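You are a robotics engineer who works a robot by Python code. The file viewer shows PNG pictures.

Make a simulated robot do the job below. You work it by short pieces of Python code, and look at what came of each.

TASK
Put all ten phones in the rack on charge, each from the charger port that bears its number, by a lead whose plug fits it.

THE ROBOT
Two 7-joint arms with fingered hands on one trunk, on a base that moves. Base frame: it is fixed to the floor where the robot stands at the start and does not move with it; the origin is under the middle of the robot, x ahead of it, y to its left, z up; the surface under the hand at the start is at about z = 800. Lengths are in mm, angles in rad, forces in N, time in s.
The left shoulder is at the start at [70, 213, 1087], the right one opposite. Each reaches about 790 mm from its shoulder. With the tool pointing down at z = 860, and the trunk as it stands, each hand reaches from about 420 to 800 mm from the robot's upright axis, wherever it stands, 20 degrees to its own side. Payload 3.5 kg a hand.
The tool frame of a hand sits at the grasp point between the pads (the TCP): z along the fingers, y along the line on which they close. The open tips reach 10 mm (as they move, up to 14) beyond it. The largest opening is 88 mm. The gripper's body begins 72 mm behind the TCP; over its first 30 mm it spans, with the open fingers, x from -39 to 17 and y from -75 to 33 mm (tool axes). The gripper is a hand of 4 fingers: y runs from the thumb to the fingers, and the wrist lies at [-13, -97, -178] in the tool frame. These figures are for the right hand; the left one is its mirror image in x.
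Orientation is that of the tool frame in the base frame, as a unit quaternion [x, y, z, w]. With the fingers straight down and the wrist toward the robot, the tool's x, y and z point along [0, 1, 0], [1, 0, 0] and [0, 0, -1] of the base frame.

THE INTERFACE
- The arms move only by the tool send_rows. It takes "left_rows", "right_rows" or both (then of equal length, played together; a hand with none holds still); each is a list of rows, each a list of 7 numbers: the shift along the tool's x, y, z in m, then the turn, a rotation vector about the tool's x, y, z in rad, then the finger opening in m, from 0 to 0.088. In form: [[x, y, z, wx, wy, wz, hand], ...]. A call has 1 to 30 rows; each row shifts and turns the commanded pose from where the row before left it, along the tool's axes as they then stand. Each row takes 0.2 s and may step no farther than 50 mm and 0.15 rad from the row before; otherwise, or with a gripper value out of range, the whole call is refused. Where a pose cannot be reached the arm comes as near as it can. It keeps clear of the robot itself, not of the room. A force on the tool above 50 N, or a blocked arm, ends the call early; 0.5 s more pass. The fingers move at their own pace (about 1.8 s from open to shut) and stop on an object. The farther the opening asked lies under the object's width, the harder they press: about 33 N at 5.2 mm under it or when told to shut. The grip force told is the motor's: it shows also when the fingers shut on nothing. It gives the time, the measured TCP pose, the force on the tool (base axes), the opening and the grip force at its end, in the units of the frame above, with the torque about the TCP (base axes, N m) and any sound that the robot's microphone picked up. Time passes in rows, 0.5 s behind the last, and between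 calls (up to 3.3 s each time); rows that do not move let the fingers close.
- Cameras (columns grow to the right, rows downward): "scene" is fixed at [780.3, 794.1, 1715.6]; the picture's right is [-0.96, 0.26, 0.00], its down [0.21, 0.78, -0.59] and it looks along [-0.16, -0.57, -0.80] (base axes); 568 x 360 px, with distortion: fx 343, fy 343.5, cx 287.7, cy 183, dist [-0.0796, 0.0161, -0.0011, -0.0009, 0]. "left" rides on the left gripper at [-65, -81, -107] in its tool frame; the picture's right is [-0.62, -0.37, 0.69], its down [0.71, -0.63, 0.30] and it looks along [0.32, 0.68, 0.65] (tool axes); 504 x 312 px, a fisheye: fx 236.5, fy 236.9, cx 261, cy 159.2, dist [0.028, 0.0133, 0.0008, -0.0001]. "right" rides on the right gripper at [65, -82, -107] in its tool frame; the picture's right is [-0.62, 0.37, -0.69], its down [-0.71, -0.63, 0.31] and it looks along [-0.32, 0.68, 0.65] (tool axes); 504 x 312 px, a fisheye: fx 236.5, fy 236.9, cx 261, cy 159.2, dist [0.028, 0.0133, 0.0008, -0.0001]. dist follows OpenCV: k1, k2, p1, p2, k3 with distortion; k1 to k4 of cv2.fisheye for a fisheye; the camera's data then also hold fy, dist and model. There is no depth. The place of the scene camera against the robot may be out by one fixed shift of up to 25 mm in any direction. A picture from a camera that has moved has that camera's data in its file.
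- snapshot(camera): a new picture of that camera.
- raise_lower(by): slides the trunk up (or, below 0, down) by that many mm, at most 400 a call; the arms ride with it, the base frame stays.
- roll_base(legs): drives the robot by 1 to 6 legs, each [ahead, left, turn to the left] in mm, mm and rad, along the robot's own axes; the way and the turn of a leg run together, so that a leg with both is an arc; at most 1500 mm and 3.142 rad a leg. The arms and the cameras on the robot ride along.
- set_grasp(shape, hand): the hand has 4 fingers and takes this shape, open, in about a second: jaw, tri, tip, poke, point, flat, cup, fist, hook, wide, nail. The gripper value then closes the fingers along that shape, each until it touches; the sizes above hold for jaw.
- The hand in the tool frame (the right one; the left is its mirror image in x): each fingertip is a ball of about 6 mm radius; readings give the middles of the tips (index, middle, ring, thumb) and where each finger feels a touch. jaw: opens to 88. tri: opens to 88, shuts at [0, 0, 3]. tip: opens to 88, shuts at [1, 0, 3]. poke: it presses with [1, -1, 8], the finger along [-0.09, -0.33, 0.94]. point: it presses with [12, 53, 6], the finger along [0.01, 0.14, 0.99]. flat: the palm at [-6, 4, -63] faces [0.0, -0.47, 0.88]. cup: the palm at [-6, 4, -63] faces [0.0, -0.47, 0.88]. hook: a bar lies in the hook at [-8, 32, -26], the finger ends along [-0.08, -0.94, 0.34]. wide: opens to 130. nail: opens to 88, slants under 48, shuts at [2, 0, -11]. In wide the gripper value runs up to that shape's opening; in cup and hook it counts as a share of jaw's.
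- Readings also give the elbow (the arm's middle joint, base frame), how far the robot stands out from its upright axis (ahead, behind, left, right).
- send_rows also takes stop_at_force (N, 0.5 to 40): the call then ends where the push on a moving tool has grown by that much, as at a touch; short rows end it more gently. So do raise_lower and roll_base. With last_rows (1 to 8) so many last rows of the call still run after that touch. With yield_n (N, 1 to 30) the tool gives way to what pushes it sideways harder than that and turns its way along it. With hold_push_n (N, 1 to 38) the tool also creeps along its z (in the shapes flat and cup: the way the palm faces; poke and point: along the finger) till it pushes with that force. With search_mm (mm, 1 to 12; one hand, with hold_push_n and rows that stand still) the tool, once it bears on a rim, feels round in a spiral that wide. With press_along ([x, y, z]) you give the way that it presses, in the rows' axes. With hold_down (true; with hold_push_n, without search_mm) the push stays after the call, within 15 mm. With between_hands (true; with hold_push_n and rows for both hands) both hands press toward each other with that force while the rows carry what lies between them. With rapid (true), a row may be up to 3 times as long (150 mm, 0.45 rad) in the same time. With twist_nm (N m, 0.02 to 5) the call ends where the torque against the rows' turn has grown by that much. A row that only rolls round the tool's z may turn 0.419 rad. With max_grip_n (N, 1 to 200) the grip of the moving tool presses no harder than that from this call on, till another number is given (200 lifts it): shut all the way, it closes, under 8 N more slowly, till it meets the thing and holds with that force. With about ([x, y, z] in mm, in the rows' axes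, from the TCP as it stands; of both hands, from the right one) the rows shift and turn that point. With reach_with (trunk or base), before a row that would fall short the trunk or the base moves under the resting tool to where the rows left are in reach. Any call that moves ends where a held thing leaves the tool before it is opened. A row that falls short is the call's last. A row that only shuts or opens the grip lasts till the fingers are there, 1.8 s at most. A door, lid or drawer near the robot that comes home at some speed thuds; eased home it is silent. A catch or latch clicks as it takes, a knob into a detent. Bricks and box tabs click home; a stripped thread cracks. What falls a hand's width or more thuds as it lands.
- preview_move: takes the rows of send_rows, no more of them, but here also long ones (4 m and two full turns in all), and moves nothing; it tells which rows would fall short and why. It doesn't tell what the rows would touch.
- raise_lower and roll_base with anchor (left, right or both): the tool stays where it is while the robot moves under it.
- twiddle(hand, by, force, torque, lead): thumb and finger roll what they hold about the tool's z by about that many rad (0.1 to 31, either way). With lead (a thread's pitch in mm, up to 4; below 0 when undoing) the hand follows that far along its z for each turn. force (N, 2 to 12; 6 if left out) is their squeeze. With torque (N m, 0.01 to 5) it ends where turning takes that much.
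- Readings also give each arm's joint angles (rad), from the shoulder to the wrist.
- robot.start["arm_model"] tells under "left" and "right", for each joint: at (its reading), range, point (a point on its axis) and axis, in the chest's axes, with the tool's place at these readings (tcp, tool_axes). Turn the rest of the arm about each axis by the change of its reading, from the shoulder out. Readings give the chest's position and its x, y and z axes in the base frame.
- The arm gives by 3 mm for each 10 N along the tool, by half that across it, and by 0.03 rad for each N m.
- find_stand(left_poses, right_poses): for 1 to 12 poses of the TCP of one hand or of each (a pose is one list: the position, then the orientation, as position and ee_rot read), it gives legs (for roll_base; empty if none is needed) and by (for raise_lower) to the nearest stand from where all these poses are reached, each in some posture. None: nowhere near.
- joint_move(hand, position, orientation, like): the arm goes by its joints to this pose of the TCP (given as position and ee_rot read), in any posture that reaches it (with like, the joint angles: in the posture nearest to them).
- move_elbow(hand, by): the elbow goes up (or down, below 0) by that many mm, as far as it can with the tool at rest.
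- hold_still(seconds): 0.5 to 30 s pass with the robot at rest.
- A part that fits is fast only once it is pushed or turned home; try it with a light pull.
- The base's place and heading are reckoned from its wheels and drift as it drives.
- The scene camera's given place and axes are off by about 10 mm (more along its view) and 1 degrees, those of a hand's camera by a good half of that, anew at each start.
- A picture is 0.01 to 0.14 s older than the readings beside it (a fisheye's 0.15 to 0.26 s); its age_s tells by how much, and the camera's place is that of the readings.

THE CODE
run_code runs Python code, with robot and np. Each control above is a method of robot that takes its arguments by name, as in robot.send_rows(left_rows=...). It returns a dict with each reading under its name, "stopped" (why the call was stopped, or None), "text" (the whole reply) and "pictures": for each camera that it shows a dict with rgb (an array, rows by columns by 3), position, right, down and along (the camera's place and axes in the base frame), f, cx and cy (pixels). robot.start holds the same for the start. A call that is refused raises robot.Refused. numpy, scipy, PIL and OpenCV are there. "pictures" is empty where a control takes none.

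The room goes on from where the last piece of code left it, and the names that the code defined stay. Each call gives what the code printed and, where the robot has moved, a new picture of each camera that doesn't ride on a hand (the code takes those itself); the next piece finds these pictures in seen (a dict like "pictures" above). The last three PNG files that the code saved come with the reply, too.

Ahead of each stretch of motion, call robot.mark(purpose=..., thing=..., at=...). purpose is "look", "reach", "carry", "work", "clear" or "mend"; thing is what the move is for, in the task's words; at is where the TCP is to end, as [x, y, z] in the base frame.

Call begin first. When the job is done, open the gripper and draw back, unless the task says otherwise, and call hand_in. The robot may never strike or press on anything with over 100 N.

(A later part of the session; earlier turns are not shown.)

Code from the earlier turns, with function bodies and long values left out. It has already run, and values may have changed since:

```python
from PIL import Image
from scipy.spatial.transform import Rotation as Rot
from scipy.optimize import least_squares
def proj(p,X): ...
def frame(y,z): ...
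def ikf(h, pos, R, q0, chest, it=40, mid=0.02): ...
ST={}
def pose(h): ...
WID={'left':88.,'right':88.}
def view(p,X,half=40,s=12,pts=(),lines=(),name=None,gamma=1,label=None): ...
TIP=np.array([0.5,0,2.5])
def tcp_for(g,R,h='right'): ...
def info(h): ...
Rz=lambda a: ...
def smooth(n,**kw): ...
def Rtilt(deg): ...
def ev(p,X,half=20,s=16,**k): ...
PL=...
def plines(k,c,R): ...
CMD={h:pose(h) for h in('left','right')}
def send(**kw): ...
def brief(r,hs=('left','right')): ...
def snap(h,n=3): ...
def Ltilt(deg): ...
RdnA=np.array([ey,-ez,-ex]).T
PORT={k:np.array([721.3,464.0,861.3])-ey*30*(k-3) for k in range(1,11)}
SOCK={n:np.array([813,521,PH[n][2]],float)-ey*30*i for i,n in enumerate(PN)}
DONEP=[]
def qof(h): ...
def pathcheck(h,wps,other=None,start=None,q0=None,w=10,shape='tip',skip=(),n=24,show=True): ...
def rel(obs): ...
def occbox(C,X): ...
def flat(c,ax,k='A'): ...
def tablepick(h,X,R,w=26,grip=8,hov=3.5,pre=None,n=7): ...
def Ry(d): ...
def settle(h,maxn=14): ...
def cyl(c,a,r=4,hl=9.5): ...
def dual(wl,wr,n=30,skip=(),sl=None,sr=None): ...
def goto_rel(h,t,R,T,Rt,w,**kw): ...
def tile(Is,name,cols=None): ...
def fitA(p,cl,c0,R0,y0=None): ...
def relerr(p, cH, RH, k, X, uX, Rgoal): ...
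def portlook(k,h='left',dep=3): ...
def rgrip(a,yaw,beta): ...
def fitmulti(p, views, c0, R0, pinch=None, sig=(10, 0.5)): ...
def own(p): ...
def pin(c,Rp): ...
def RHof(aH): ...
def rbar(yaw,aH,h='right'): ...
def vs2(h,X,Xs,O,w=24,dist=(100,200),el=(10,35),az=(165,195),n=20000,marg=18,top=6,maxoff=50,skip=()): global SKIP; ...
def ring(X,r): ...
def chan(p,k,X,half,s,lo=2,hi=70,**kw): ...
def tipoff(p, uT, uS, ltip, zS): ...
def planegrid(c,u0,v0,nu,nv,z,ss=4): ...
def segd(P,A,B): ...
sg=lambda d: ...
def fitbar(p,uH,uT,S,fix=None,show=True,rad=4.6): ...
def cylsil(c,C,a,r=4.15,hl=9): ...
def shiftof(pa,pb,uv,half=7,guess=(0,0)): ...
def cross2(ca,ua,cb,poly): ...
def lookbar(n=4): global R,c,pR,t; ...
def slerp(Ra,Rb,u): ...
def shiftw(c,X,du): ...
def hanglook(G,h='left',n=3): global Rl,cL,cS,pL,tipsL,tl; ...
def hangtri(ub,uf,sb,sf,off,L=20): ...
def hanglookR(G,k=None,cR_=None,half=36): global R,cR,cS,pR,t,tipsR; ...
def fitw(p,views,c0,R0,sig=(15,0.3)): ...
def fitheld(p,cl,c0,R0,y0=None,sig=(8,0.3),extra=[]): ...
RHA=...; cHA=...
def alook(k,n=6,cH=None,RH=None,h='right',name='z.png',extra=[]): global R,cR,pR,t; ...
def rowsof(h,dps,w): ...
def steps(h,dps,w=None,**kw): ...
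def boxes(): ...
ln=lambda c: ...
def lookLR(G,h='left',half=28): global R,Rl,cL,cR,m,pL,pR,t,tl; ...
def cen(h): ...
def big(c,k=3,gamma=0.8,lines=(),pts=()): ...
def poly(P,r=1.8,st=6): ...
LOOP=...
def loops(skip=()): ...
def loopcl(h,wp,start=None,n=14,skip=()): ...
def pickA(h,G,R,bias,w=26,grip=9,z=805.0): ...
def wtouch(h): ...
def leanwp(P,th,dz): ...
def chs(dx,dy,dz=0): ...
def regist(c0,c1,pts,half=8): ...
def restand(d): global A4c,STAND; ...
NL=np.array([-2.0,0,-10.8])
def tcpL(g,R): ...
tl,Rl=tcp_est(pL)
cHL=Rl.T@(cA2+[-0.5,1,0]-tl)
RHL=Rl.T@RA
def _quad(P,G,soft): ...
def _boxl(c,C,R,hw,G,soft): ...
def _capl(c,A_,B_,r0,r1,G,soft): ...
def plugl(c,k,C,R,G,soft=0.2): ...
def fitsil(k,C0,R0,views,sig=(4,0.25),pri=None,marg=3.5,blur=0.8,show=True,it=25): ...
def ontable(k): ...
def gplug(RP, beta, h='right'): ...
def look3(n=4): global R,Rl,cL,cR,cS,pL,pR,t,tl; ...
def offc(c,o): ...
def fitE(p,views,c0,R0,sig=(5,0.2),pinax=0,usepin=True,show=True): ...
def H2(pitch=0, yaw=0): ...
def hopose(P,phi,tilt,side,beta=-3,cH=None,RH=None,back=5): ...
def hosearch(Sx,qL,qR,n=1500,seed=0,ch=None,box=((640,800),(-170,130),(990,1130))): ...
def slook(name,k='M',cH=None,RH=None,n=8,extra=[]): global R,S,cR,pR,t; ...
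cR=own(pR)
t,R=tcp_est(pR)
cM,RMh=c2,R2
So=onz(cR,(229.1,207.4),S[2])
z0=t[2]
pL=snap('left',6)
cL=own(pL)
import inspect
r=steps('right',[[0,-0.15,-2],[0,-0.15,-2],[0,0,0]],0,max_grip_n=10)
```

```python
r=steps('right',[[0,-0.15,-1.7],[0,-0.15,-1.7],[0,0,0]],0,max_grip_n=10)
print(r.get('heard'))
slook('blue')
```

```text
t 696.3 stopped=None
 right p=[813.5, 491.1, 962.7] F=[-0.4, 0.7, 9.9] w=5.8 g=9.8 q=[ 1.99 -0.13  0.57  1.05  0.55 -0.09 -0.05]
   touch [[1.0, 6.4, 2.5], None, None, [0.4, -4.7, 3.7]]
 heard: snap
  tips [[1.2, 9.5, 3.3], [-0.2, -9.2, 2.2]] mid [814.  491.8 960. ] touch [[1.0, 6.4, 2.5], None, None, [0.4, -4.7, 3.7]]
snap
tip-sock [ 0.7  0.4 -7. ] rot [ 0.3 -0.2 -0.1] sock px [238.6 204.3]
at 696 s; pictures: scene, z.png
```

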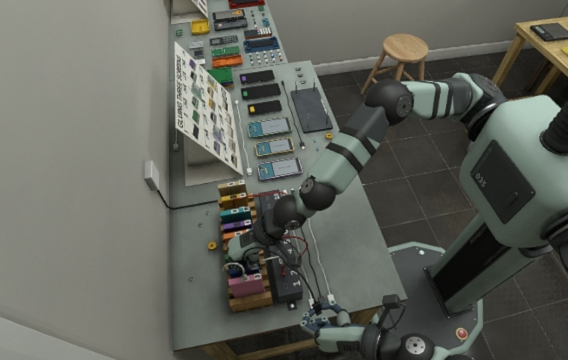

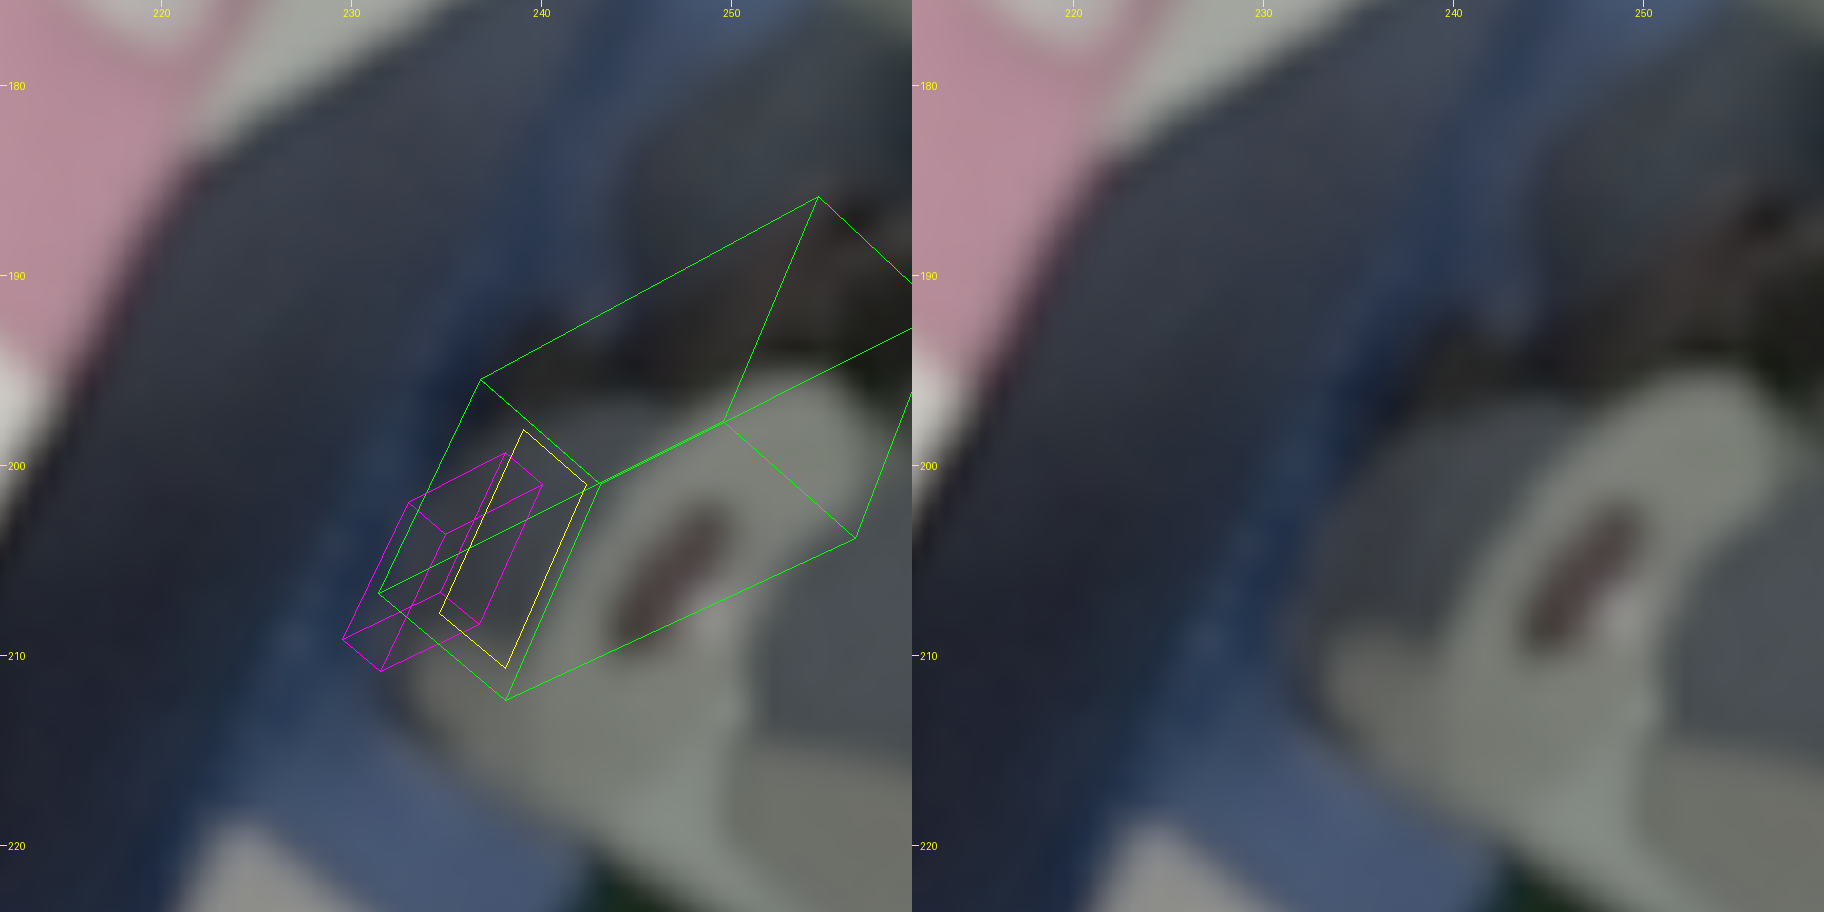

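```python
DONEP.append('blue')
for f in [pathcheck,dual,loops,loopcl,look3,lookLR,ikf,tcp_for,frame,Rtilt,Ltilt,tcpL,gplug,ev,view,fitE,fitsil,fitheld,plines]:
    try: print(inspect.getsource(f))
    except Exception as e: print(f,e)
print(PL,SOCK,PORT)
print({k:np.round(v).tolist() for k,v in LOOP.items()})
```

```text
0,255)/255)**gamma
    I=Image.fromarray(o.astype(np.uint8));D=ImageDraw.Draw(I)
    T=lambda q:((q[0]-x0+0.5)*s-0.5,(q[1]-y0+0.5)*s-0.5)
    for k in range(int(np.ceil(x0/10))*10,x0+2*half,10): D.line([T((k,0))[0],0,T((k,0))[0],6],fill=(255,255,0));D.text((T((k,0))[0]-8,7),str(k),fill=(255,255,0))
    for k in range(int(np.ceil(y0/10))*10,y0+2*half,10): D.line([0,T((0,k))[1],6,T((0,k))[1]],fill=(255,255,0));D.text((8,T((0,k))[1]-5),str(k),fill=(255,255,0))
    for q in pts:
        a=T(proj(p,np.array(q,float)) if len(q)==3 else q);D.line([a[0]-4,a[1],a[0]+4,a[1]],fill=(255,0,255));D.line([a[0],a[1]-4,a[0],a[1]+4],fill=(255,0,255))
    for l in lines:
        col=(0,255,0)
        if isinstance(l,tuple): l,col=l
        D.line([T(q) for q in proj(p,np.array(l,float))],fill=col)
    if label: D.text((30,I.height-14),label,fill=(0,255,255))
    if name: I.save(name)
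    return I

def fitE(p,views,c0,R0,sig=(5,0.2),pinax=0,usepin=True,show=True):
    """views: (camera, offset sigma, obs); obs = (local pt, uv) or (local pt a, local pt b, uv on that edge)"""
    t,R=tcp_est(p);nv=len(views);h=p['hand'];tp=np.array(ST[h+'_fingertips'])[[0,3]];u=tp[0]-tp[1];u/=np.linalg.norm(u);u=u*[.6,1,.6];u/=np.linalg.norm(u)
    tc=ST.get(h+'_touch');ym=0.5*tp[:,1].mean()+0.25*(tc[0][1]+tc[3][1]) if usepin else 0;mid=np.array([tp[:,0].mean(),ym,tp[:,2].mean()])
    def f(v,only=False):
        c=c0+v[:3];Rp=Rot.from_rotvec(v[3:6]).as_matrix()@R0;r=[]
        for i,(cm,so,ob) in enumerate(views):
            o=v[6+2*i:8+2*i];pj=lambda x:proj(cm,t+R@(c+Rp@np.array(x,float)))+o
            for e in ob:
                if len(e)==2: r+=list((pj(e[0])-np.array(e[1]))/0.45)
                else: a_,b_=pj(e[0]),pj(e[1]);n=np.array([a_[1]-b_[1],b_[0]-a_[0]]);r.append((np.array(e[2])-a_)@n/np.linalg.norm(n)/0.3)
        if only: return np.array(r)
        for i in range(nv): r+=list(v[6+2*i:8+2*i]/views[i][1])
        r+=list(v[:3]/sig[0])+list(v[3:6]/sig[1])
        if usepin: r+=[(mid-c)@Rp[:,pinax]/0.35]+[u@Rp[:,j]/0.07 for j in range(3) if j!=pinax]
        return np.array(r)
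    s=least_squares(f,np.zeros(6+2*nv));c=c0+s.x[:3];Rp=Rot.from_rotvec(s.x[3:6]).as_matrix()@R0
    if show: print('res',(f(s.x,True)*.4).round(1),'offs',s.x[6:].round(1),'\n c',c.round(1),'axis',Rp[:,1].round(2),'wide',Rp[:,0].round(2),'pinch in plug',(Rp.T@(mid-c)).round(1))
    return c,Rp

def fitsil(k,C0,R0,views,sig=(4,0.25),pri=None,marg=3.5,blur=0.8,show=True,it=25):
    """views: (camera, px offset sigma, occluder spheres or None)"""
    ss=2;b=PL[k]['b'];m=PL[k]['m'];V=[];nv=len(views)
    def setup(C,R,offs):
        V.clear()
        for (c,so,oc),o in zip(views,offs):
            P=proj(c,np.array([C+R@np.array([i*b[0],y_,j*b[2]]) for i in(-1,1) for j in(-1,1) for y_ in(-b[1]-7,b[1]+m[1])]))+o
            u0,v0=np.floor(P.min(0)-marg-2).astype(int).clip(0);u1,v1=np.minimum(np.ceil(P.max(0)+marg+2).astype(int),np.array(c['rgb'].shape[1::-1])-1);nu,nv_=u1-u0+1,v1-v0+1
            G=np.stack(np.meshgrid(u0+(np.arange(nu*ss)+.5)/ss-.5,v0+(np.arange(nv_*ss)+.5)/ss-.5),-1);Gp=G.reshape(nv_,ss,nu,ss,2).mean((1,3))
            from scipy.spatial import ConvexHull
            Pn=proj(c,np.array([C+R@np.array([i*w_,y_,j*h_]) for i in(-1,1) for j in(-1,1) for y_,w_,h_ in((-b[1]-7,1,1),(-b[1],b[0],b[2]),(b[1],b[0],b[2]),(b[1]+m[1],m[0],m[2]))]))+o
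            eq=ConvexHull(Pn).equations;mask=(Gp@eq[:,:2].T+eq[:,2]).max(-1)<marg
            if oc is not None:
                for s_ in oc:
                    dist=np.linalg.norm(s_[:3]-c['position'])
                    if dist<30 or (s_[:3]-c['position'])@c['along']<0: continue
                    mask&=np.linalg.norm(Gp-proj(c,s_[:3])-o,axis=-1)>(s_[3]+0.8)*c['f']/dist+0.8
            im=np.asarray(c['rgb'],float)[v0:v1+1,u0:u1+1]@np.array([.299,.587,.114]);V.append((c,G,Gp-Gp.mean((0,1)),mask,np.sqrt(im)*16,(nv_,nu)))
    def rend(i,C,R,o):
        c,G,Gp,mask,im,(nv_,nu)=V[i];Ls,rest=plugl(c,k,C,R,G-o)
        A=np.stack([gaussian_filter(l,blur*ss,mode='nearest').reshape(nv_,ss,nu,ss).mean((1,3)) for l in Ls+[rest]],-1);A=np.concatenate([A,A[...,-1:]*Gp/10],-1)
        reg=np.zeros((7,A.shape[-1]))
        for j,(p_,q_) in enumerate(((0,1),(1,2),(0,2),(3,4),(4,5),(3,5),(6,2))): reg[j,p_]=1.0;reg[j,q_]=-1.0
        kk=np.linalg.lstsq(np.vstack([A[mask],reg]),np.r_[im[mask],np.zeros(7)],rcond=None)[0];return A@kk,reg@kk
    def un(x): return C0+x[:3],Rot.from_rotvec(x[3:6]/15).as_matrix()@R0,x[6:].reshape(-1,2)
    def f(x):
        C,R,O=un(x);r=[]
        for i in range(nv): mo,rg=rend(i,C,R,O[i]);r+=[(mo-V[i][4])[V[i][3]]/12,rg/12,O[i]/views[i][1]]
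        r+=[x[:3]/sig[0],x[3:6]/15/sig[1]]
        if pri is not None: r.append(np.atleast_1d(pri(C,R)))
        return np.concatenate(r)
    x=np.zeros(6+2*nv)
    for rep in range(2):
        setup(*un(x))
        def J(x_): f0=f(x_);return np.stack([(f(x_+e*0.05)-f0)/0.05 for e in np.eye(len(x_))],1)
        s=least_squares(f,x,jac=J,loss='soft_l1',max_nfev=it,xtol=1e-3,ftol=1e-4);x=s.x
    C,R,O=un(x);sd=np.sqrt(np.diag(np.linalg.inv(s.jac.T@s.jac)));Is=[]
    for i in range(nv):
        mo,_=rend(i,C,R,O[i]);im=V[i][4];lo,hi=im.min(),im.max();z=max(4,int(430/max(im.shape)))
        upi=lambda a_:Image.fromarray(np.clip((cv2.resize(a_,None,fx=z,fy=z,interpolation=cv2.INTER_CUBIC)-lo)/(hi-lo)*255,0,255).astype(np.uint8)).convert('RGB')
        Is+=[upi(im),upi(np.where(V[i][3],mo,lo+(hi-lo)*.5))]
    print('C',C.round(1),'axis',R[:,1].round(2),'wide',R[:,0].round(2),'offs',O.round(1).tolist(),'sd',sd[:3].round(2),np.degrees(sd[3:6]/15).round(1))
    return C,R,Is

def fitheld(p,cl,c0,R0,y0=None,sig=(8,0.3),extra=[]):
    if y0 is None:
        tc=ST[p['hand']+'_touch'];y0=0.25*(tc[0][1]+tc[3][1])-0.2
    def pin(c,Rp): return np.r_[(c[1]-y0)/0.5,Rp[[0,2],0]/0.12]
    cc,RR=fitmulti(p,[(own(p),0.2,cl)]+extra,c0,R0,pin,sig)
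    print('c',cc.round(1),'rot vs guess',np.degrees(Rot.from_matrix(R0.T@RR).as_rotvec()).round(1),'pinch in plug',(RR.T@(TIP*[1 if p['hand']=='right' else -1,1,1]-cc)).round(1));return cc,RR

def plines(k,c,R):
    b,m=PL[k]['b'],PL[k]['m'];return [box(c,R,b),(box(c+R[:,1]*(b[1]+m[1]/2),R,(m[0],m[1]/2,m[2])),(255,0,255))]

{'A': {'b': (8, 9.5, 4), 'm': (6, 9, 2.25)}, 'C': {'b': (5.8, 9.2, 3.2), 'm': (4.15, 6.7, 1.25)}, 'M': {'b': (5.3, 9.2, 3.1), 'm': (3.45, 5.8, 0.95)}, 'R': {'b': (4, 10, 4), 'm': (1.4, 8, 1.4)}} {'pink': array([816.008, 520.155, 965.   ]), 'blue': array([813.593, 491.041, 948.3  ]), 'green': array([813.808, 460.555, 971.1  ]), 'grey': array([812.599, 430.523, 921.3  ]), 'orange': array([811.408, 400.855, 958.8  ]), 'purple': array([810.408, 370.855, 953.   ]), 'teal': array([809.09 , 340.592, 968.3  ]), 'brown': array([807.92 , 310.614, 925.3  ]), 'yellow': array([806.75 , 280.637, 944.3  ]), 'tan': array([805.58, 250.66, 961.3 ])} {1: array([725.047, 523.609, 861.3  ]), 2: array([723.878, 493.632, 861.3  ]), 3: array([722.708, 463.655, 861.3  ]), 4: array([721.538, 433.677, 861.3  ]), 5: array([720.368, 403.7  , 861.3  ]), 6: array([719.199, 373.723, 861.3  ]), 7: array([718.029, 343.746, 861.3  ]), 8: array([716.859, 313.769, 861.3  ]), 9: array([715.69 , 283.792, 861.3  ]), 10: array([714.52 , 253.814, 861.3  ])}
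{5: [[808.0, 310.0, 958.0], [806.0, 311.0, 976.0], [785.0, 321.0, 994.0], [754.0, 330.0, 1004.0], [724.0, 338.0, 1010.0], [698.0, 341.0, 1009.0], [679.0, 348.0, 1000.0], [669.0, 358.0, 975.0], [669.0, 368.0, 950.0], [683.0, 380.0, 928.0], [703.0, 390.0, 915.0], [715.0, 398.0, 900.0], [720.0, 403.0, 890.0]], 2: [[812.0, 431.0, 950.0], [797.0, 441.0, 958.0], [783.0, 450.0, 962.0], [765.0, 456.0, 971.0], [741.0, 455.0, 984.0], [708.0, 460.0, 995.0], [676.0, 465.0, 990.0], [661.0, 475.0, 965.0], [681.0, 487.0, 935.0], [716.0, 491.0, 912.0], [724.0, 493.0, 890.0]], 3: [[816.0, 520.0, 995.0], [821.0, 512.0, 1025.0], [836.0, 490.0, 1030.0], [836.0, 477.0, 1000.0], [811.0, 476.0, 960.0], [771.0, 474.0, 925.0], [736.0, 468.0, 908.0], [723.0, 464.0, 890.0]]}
at 696 s; pictures: none, as the robot has not moved
```

```python
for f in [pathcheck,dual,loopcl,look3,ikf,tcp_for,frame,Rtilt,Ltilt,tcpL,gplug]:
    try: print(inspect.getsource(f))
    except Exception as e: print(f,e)
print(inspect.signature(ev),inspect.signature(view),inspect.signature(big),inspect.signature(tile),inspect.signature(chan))
pL=snap('left',3);pR=snap('right',3)
tile([Image.fromarray(np.clip(255*(np.asarray(p['rgb'],float)/255)**0.7,0,255).astype(np.uint8)).resize((1000,619),Image.BICUBIC) for p in(pL,pR)],'z.png',2)
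```

```text
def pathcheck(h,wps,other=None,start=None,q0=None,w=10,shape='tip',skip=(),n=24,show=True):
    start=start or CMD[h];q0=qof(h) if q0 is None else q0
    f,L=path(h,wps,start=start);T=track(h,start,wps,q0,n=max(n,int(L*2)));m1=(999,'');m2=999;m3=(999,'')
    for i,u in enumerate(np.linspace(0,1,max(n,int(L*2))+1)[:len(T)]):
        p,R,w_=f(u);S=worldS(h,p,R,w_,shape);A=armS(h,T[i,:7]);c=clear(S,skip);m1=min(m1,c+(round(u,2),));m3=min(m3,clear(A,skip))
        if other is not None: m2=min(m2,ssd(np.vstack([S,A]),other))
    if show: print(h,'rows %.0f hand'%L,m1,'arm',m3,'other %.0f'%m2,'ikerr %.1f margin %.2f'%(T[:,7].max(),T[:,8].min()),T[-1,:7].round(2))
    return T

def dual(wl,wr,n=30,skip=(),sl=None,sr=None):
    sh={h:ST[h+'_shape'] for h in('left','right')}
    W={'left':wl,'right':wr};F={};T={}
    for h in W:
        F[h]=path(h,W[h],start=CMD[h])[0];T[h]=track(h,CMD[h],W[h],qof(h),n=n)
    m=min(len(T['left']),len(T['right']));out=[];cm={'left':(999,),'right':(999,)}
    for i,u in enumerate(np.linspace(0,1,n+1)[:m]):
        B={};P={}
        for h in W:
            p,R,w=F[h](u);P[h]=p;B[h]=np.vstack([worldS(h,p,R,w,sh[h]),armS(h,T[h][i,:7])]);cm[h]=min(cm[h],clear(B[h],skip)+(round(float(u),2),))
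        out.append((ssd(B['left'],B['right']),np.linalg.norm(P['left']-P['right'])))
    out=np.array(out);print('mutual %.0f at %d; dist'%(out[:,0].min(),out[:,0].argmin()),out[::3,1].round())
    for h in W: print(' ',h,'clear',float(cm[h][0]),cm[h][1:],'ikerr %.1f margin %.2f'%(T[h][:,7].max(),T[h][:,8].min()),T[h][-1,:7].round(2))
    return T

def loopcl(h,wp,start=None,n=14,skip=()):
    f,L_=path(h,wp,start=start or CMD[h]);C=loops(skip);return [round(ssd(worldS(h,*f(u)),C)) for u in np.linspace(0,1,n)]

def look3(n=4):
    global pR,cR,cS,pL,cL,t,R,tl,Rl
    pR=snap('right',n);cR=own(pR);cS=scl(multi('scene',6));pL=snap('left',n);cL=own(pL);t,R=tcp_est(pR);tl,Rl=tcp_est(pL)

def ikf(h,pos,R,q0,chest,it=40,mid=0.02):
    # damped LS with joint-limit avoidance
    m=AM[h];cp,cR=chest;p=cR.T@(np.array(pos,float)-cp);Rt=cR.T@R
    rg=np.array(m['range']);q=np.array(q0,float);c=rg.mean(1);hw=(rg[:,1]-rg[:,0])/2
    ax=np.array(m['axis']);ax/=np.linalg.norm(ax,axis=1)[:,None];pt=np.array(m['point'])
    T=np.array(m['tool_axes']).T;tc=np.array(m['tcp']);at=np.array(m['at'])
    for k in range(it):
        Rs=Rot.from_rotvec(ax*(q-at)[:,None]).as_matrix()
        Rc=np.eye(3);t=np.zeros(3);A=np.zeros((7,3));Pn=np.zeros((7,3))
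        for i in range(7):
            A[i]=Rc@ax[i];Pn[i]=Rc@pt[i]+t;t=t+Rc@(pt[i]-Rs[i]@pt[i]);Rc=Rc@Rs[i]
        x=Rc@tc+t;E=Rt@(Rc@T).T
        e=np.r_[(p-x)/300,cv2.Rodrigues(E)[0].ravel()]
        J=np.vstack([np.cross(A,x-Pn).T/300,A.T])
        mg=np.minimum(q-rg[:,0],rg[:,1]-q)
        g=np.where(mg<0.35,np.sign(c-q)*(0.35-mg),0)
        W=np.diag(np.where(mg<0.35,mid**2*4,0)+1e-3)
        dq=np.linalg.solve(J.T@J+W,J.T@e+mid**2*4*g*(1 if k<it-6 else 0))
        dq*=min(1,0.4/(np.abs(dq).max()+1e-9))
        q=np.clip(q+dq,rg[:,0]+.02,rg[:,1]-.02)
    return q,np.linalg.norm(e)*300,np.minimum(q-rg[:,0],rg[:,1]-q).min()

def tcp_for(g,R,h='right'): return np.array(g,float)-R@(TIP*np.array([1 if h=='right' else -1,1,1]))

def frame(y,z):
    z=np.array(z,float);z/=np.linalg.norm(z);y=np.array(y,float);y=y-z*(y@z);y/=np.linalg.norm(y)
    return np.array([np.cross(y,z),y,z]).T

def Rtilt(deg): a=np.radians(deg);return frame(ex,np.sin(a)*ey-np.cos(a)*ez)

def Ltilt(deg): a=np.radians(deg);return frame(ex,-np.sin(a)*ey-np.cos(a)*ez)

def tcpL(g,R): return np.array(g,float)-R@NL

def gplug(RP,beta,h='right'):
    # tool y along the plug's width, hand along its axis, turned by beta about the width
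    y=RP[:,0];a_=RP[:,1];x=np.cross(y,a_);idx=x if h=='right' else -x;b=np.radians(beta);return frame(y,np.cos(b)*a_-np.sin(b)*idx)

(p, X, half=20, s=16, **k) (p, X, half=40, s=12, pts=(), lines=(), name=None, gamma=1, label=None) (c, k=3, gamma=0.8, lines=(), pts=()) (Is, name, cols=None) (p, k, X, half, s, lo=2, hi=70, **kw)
at 696 s; pictures: z.png
```

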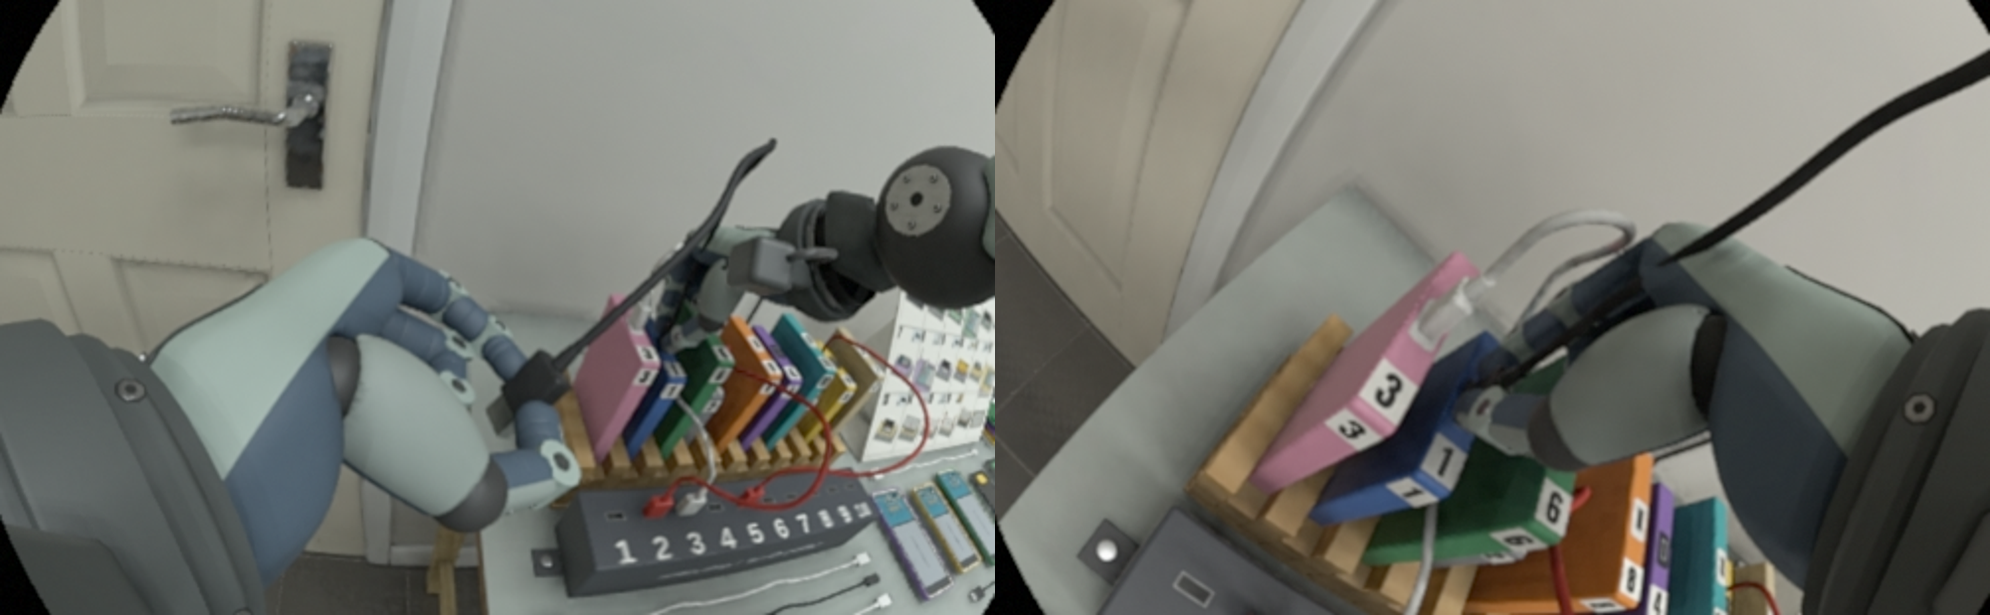

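```python
np.set_printoptions(precision=2,suppress=True,linewidth=170)
P=np.array([735,400,1080.])
TL_,RL_,Tr,Rr=hopose(P,40,(16,-6),-1)
print(TL_,'\n',RL_,'\n',Tr,'\n',Rr);print('A axes\n',RL_@RHL)
print('RdnA',RdnA,'RHL',RHL,'cHL',cHL,'TIP',TIP,'NL',NL)
print('cHA',cHA,'RHA',RHA)
o=hosearch(SOCK['blue'],qof('left'),qof('right'),n=900,seed=1)
o=[a for a in o if a[6]>3 and a[8]>25 and a[9]>15]
for a in sorted(o,key=lambda a:-min(a[0],0.45)-0.3*a[1])[:14]: print(np.round(a[1],2),*a[2:])
```

```text
[ 741.91  392.25 1076.42] 
 [[ 0.1   0.78  0.62]
 [ 0.28  0.58 -0.77]
 [-0.96  0.25 -0.15]] 
 [ 734.23  394.49 1089.59] 
 [[ 0.77  0.62  0.15]
 [ 0.56 -0.77  0.3 ]
 [ 0.3  -0.15 -0.94]]
A axes
 [[ 0.78  0.1  -0.62]
 [ 0.58  0.27  0.77]
 [ 0.25 -0.96  0.15]]
RdnA [[ 0.04 -0.   -1.  ]
 [ 1.   -0.    0.04]
 [ 0.   -1.    0.  ]] RHL [[-0.  1.  0.]
 [ 1.  0. -0.]
 [-0.  0. -1.]] cHL [-5.29 -0.75 -8.51] TIP [0.5 0.  2.5] NL [ -2.    0.  -10.8]
cHA [-0.14 -0.28  4.2 ] RHA [[ 0.04  0.78  0.62]
 [ 1.   -0.07  0.02]
 [ 0.06  0.62 -0.78]]
0.99 [ 779.  420. 1063.] 56 [21. -1.] -1 5.1 47 71.3 37 0.39 0.51
1.0 [ 727.  385. 1099.] 32 [21.  1.] -1 5.1 47 122.8 78 0.53 0.35
0.86 [ 641.  432. 1013.] 45 [22. -1.] -1 5.1 47 117.3 30 0.39 0.47
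0.93 [ 671.  425. 1071.] 40 [12.  2.] -1 5.1 47 126.7 55 0.6 0.35
0.98 [ 673.  410. 1056.] 42 [ 4. -6.] -1 5.1 47 114.5 31 0.33 0.35
0.55 [ 729.  471. 1049.] 50 [23. -2.] -1 5.1 47 76.0 38 0.62 0.5
0.86 [ 690.  433. 1086.] 51 [ 7. -3.] -1 5.1 47 123.2 65 0.44 0.35
0.93 [ 706.  427. 1083.] 34 [22.  9.] -1 5.1 47 114.1 66 0.62 0.32
0.99 [ 733.  420. 1065.] 43 [  2. -13.] -1 5.1 47 73.8 19 0.36 0.29
0.92 [ 745.  418. 1069.] 47 [21. 14.] -1 5.1 47 87.8 60 0.44 0.3
0.92 [ 729.  450. 1069.] 52 [  2. -10.] -1 5.1 47 82.0 33 0.35 0.29
0.98 [ 641.  452. 1030.] 21 [12. -8.] -1 5.1 47 123.3 28 0.53 0.27
0.66 [ 739.  475. 1042.] 42 [24.  5.] -1 5.1 47 63.9 35 0.7 0.36
0.69 [ 689.  436. 1099.] 57 [14.  2.] -1 5.1 47 138.0 81 0.35 0.47
at 696 s; pictures: none, as the robot has not moved
```

```python
P=np.array([730,420,1075.]);phi=43;tl_=(17,-3)
TL_,RL_,Tr,Rr=hopose(P,phi,tl_,-1)
Tw=Tr-55*Rr[:,0]-32*Rr[:,2]
p0,R0=CMD['right'];print(p0,Tw)
sv=dict(CMD)
CMD['right']=(p0+[0,-5.5,48],R0)
wr=[(np.array([790,440,1060.]),slerp(R0,Rr,0.2) if False else Rz(np.radians(-12))@R0,23),(np.array([730,375,1105.]),Rz(np.radians(-32))@R0,22),(Tw,Rr,22)]
pl0,Rl0=CMD['left']
wl=[(np.array([690,615,1040.]),Rz(np.radians(5))@Rl0,0),(np.array([700,520,1065.]),Rz(np.radians(28))@Ltilt(72),0),(TL_,RL_,0)]
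dual(wl,wr)
print(loopcl('left',wl),loopcl('right',wr))
CMD.update(sv)
print(WID)
```

```text
[812.5  490.75 955.2 ] [ 685.94  370.76 1099.25]
mutual 32 at 30; dist [195. 188. 177. 165. 153. 143. 135. 112.  92.  78.  72.]
  left clear 92.8 ('green', 1.0) ikerr 0.0 margin 0.48 [1.77 0.13 1.06 1.65 0.06 1.26 0.28]
  right clear 17.3 ('Pblue', 0.0) ikerr 0.0 margin 0.29 [ 2.48  0.25  0.78  1.61  1.06 -0.32  0.61]
[160, 150, 137, 122, 109, 97, 87, 79, 70, 65, 64, 58, 55, 55] [-3, 14, 33, 53, 76, 86, 94, 92, 91, 88, 85, 83, 81, 79]
{'left': 0.0, 'right': 0.0}
at 696 s; pictures: none, as the robot has not moved
```

```python
robot.mark(purpose='clear',thing='small plug in phone 1',at=[812,485,1005])
r=send(right_rows=rowsof('right',[[0,0,2],[0,0,2],[0,0,2.5]],20)+rowsof('right',[[0,-1.5,7],[0,-2,14],[0,-3,22]],23));brief(r,['right'])
if not r['stopped']:
    robot.mark(purpose='carry',thing='large plug of the lead for phone 1, to the right hand',at=TL_.round().tolist())
    wl[0]=(np.array([689,622,1036.]),Rz(np.radians(3))@Rl0,0)
    r=smooth(18,left=wl,right=wr,tail=1);print(r.get('heard'));info('left')
look3(4)
def both(name='z.png',g=0.7): tile([Image.fromarray(np.clip(255*(np.asarray(p['rgb'],float)/255)**g,0,255).astype(np.uint8)).resize((1000,619),Image.BICUBIC) for p in(pL,pR)],name,2)
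both()
```

```text
t 698.1 stopped=None
 right p=[812.2, 483.9, 1003.2] F=[0.9, -0.2, 0.2] w=22.1 g=0.2 q=[ 2.09 -0.1   0.59  1.09  0.57 -0.16 -0.06]
t 702.9 stopped=None
 left p=[737.2, 413.2, 1069.9] F=[0.6, 1.2, 0.6] w=11.1 g=6.6 q=[1.78 0.13 1.05 1.68 0.07 1.27 0.29]
   touch [[-1.9, 7.0, -8.9], None, None, [-1.4, -9.3, -10.4]]
 right p=[685.9, 370.8, 1097.0] F=[-0.3, -0.2, 0.0] w=21.5 g=0.1 q=[ 2.5   0.25  0.77  1.65  1.04 -0.31  0.64]
  err left [-0.   0.5 -1.2] [ 0.1 -0.1 -0.3]
  err right [-0.   0.  -2.3] [ 0.2 -0.2 -0. ]
None
  tips [[-2.5, 10.2, -9.9], [-2.7, -13.5, -12.1]] mid [ 728.6  419.5 1074.1] touch [[-1.9, 7.0, -8.9], None, None, [-1.4, -9.3, -10.4]]
at 703 s; pictures: scene, z.png
```

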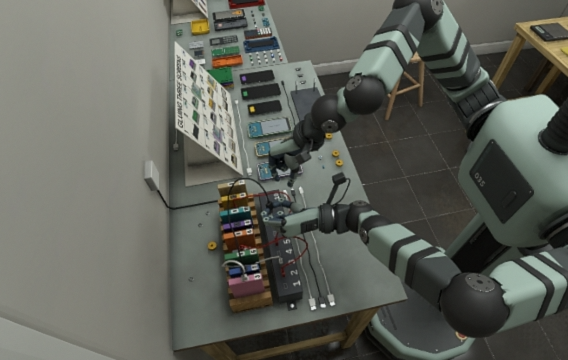

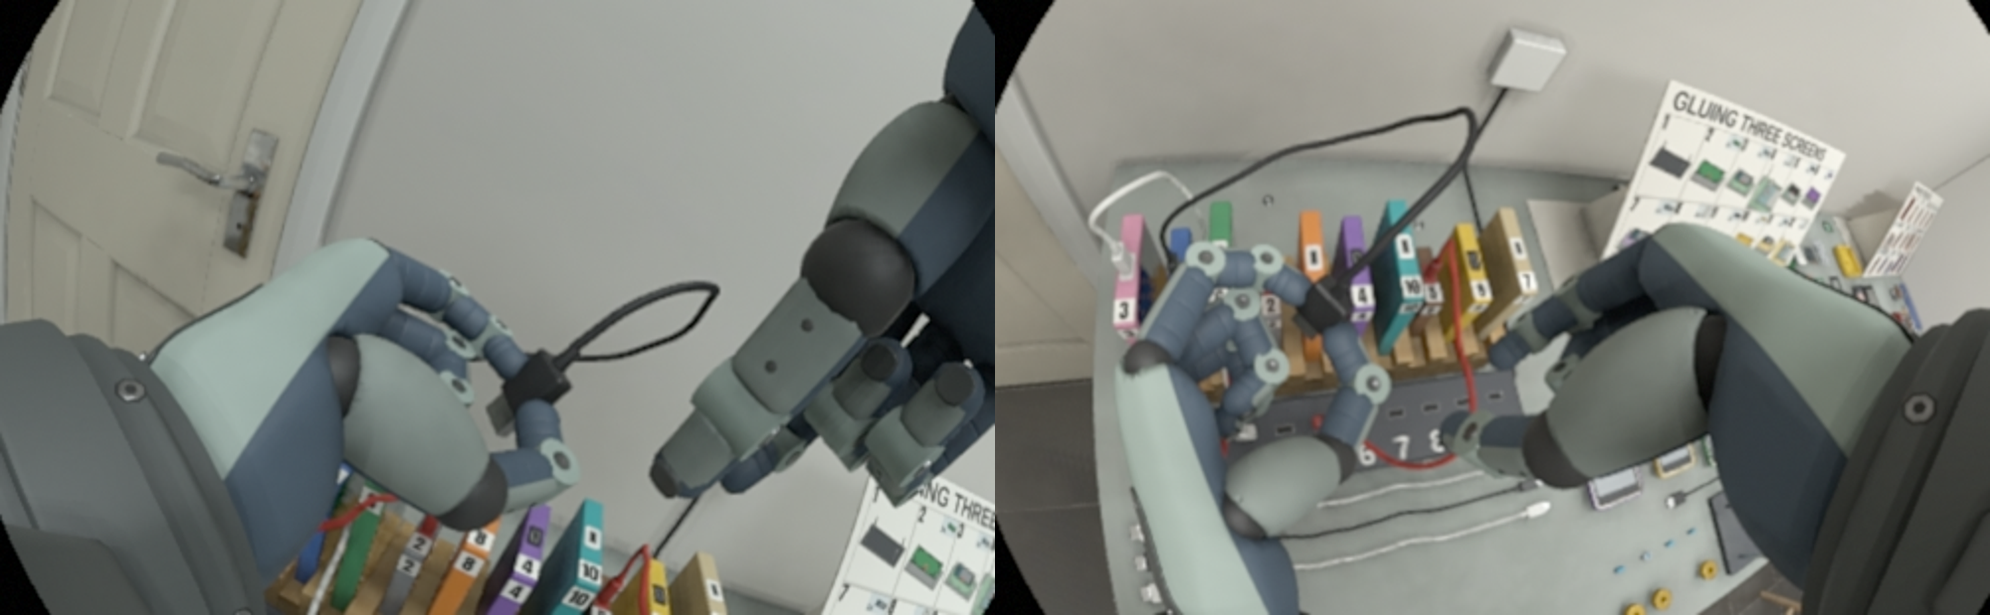

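```python
CA=tl+Rl@cHL;RA=Rl@RHL
tpR=[t+R@np.array(ST['right_fingertips'][i]) for i in(0,3)];tpL=[tl+Rl@np.array(ST['left_fingertips'][i]) for i in(0,3)]
def circ(c,X,r=6):
    d=X-c['position'];d/=np.linalg.norm(d);a=np.cross(d,[0,0,1.]);a/=np.linalg.norm(a);b=np.cross(d,a);return ([X+r*(np.cos(u)*a+np.sin(u)*b) for u in np.linspace(0,6.283,24)],(255,255,0))
tile([view(cL,CA,30,15,gamma=0.55,lines=plines('A',CA,RA)+[circ(cL,x) for x in tpL]),view(cR,CA,30,15,gamma=0.55,lines=plines('A',CA,RA)+[circ(cR,x) for x in tpL]),
      view(cL,tpR[1],30,15,gamma=0.55,lines=[circ(cL,x) for x in tpR]),view(cR,CA,30,15,gamma=0.55)],'z.png',2)
print(CA,RA)
```

```text
[ 730.04  417.34 1077.02] [[ 0.75  0.05 -0.66]
 [ 0.62  0.29  0.73]
 [ 0.23 -0.95  0.19]]
at 703 s; pictures: z.png
```

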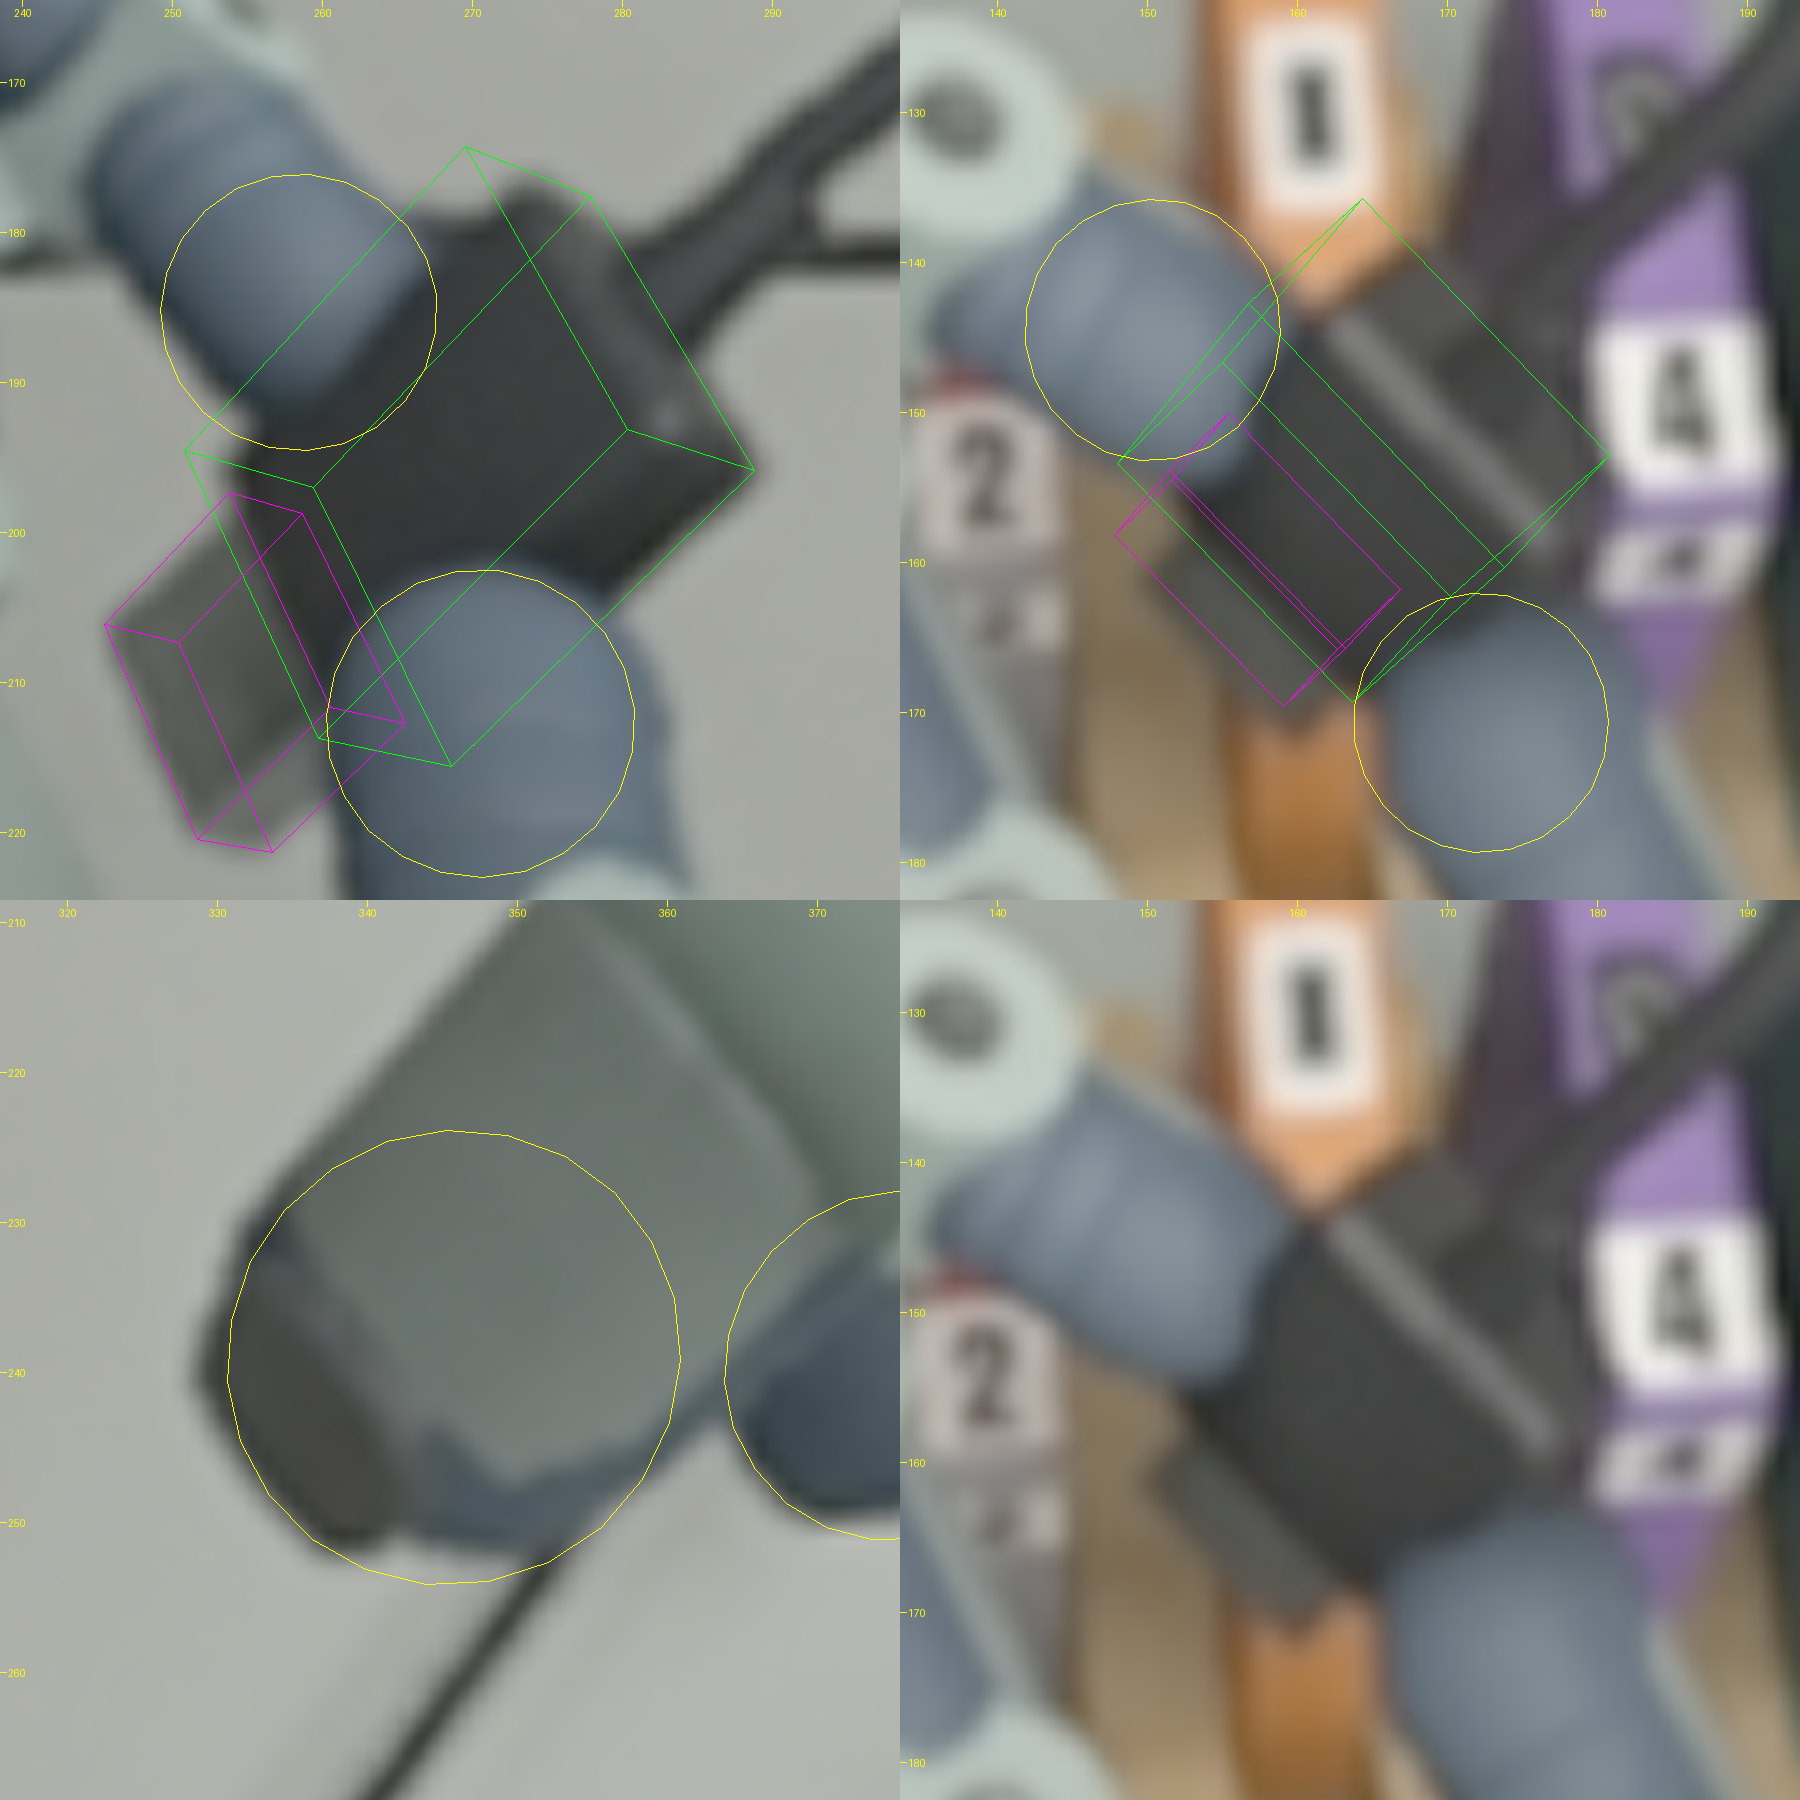

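```python
def fitW(views,C0,R0,sig=(4,0.2),extra=None,show=True):
    nv=len(views)
    def f(v,only=False):
        c=C0+v[:3];Rp=Rot.from_rotvec(v[3:6]).as_matrix()@R0;r=[]
        for i,(cm,so,ob) in enumerate(views):
            o=v[6+2*i:8+2*i];pj=lambda x:proj(cm,c+Rp@np.array(x,float))+o
            for e in ob:
                if len(e)==2: r+=list((pj(e[0])-np.array(e[1]))/0.5)
                else: a_,b_=pj(e[0]),pj(e[1]);n=np.array([a_[1]-b_[1],b_[0]-a_[0]]);r.append((np.array(e[2])-a_)@n/np.linalg.norm(n)/0.35)
        if only: return np.array(r)
        for i in range(nv): r+=list(v[6+2*i:8+2*i]/views[i][1])
        r+=list(v[:3]/sig[0])+list(v[3:6]/sig[1])
        if extra: r+=list(extra(c,Rp))
        return np.array(r)
    s=least_squares(f,np.zeros(6+2*nv));c=C0+s.x[:3];Rp=Rot.from_rotvec(s.x[3:6]).as_matrix()@R0
    if show: print('res',(f(s.x,True)*.5).round(1),'offs',s.x[6:].round(1),'\n d(local)',(R0.T@(c-C0)).round(1),'rot(local)',np.degrees(R0.T@s.x[3:6]).round(1))
    return c,Rp
oL=[((7.6,-9.3,3.7),(273,177)),((-7.6,-9.3,3.7),(283.5,193.3)),((-7.8,-9.3,-3.8),(289.3,195.7)),((6,18.5,2.25),(245.7,206.3)),((-6,18.5,2.25),(251.8,220.3)),((-6,18.5,-2.25),(256.5,221))]
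oR=[((7.8,-9.3,-3.8),(168.5,139.3)),((7.6,-9.3,3.7),(161.5,144.3)),((-7.6,-9.3,3.7),(176.8,160)),((6,18.5,2.25),(150,161)),((-6,18.5,2.25),(160,172))]
C1,R1=fitW([(cL,0.3,oL)],CA,RA);C2,R2=fitW([(cR,0.3,oR)],CA,RA);C3,R3=fitW([(cL,1.0,oL),(cR,0.5,oR)],CA,RA)
C4,R4,Is=fitsil('A',C3,R3,[(cL,1.0,np.array([[*x,6.3] for x in tpL]))]);print(RA.T@(C4-CA),np.degrees(Rot.from_matrix(RA.T@R4).as_rotvec()))
tile([view(cL,CA,30,15,gamma=0.55,lines=plines('A',C3,R3)),view(cR,CA,30,15,gamma=0.55,lines=plines('A',C3,R3))]+Is,'z.png',2)
```

```text
res [-0.5 -0.6 -0.2 -0.3  0.5  1.  -0.2 -0.   0.4 -0.4 -0.   0.3] offs [0. 0.] 
 d(local) [ 2.5  1.9 -4.6] rot(local) [ 7.7 -0.6  2.1]
res [-0.4 -0.8  0.3 -0.1 -0.1  0.7 -0.2 -0.1  0.3  0.3] offs [0. 0.] 
 d(local) [-2.4  6.1 -4.1] rot(local) [ 5.7  2.2 -0.1]
res [-0.2 -1.4 -0.7  0.1  1.   1.3  0.1 -0.3 -0.1  0.1  0.   0.8 -0.5 -1.5 -0.2 -0.3  0.3  0.9 -0.4 -0.2  0.6  0.5] offs [-0.3 -2.1  0.3  0.6] 
 d(local) [-1.9  0.1 -0.8] rot(local) [4.2 1.5 0. ]
C [ 734.2  415.2 1074.7] axis [-0.08  0.38 -0.92] wide [0.89 0.43 0.1 ] offs [[-1.1, -1.6]] sd [0.6  0.5  0.94] [0.2 0.8 0.7]
[ 1.21  1.83 -4.72] [ 8.83 14.87  3.48]
at 703 s; pictures: z.png
```

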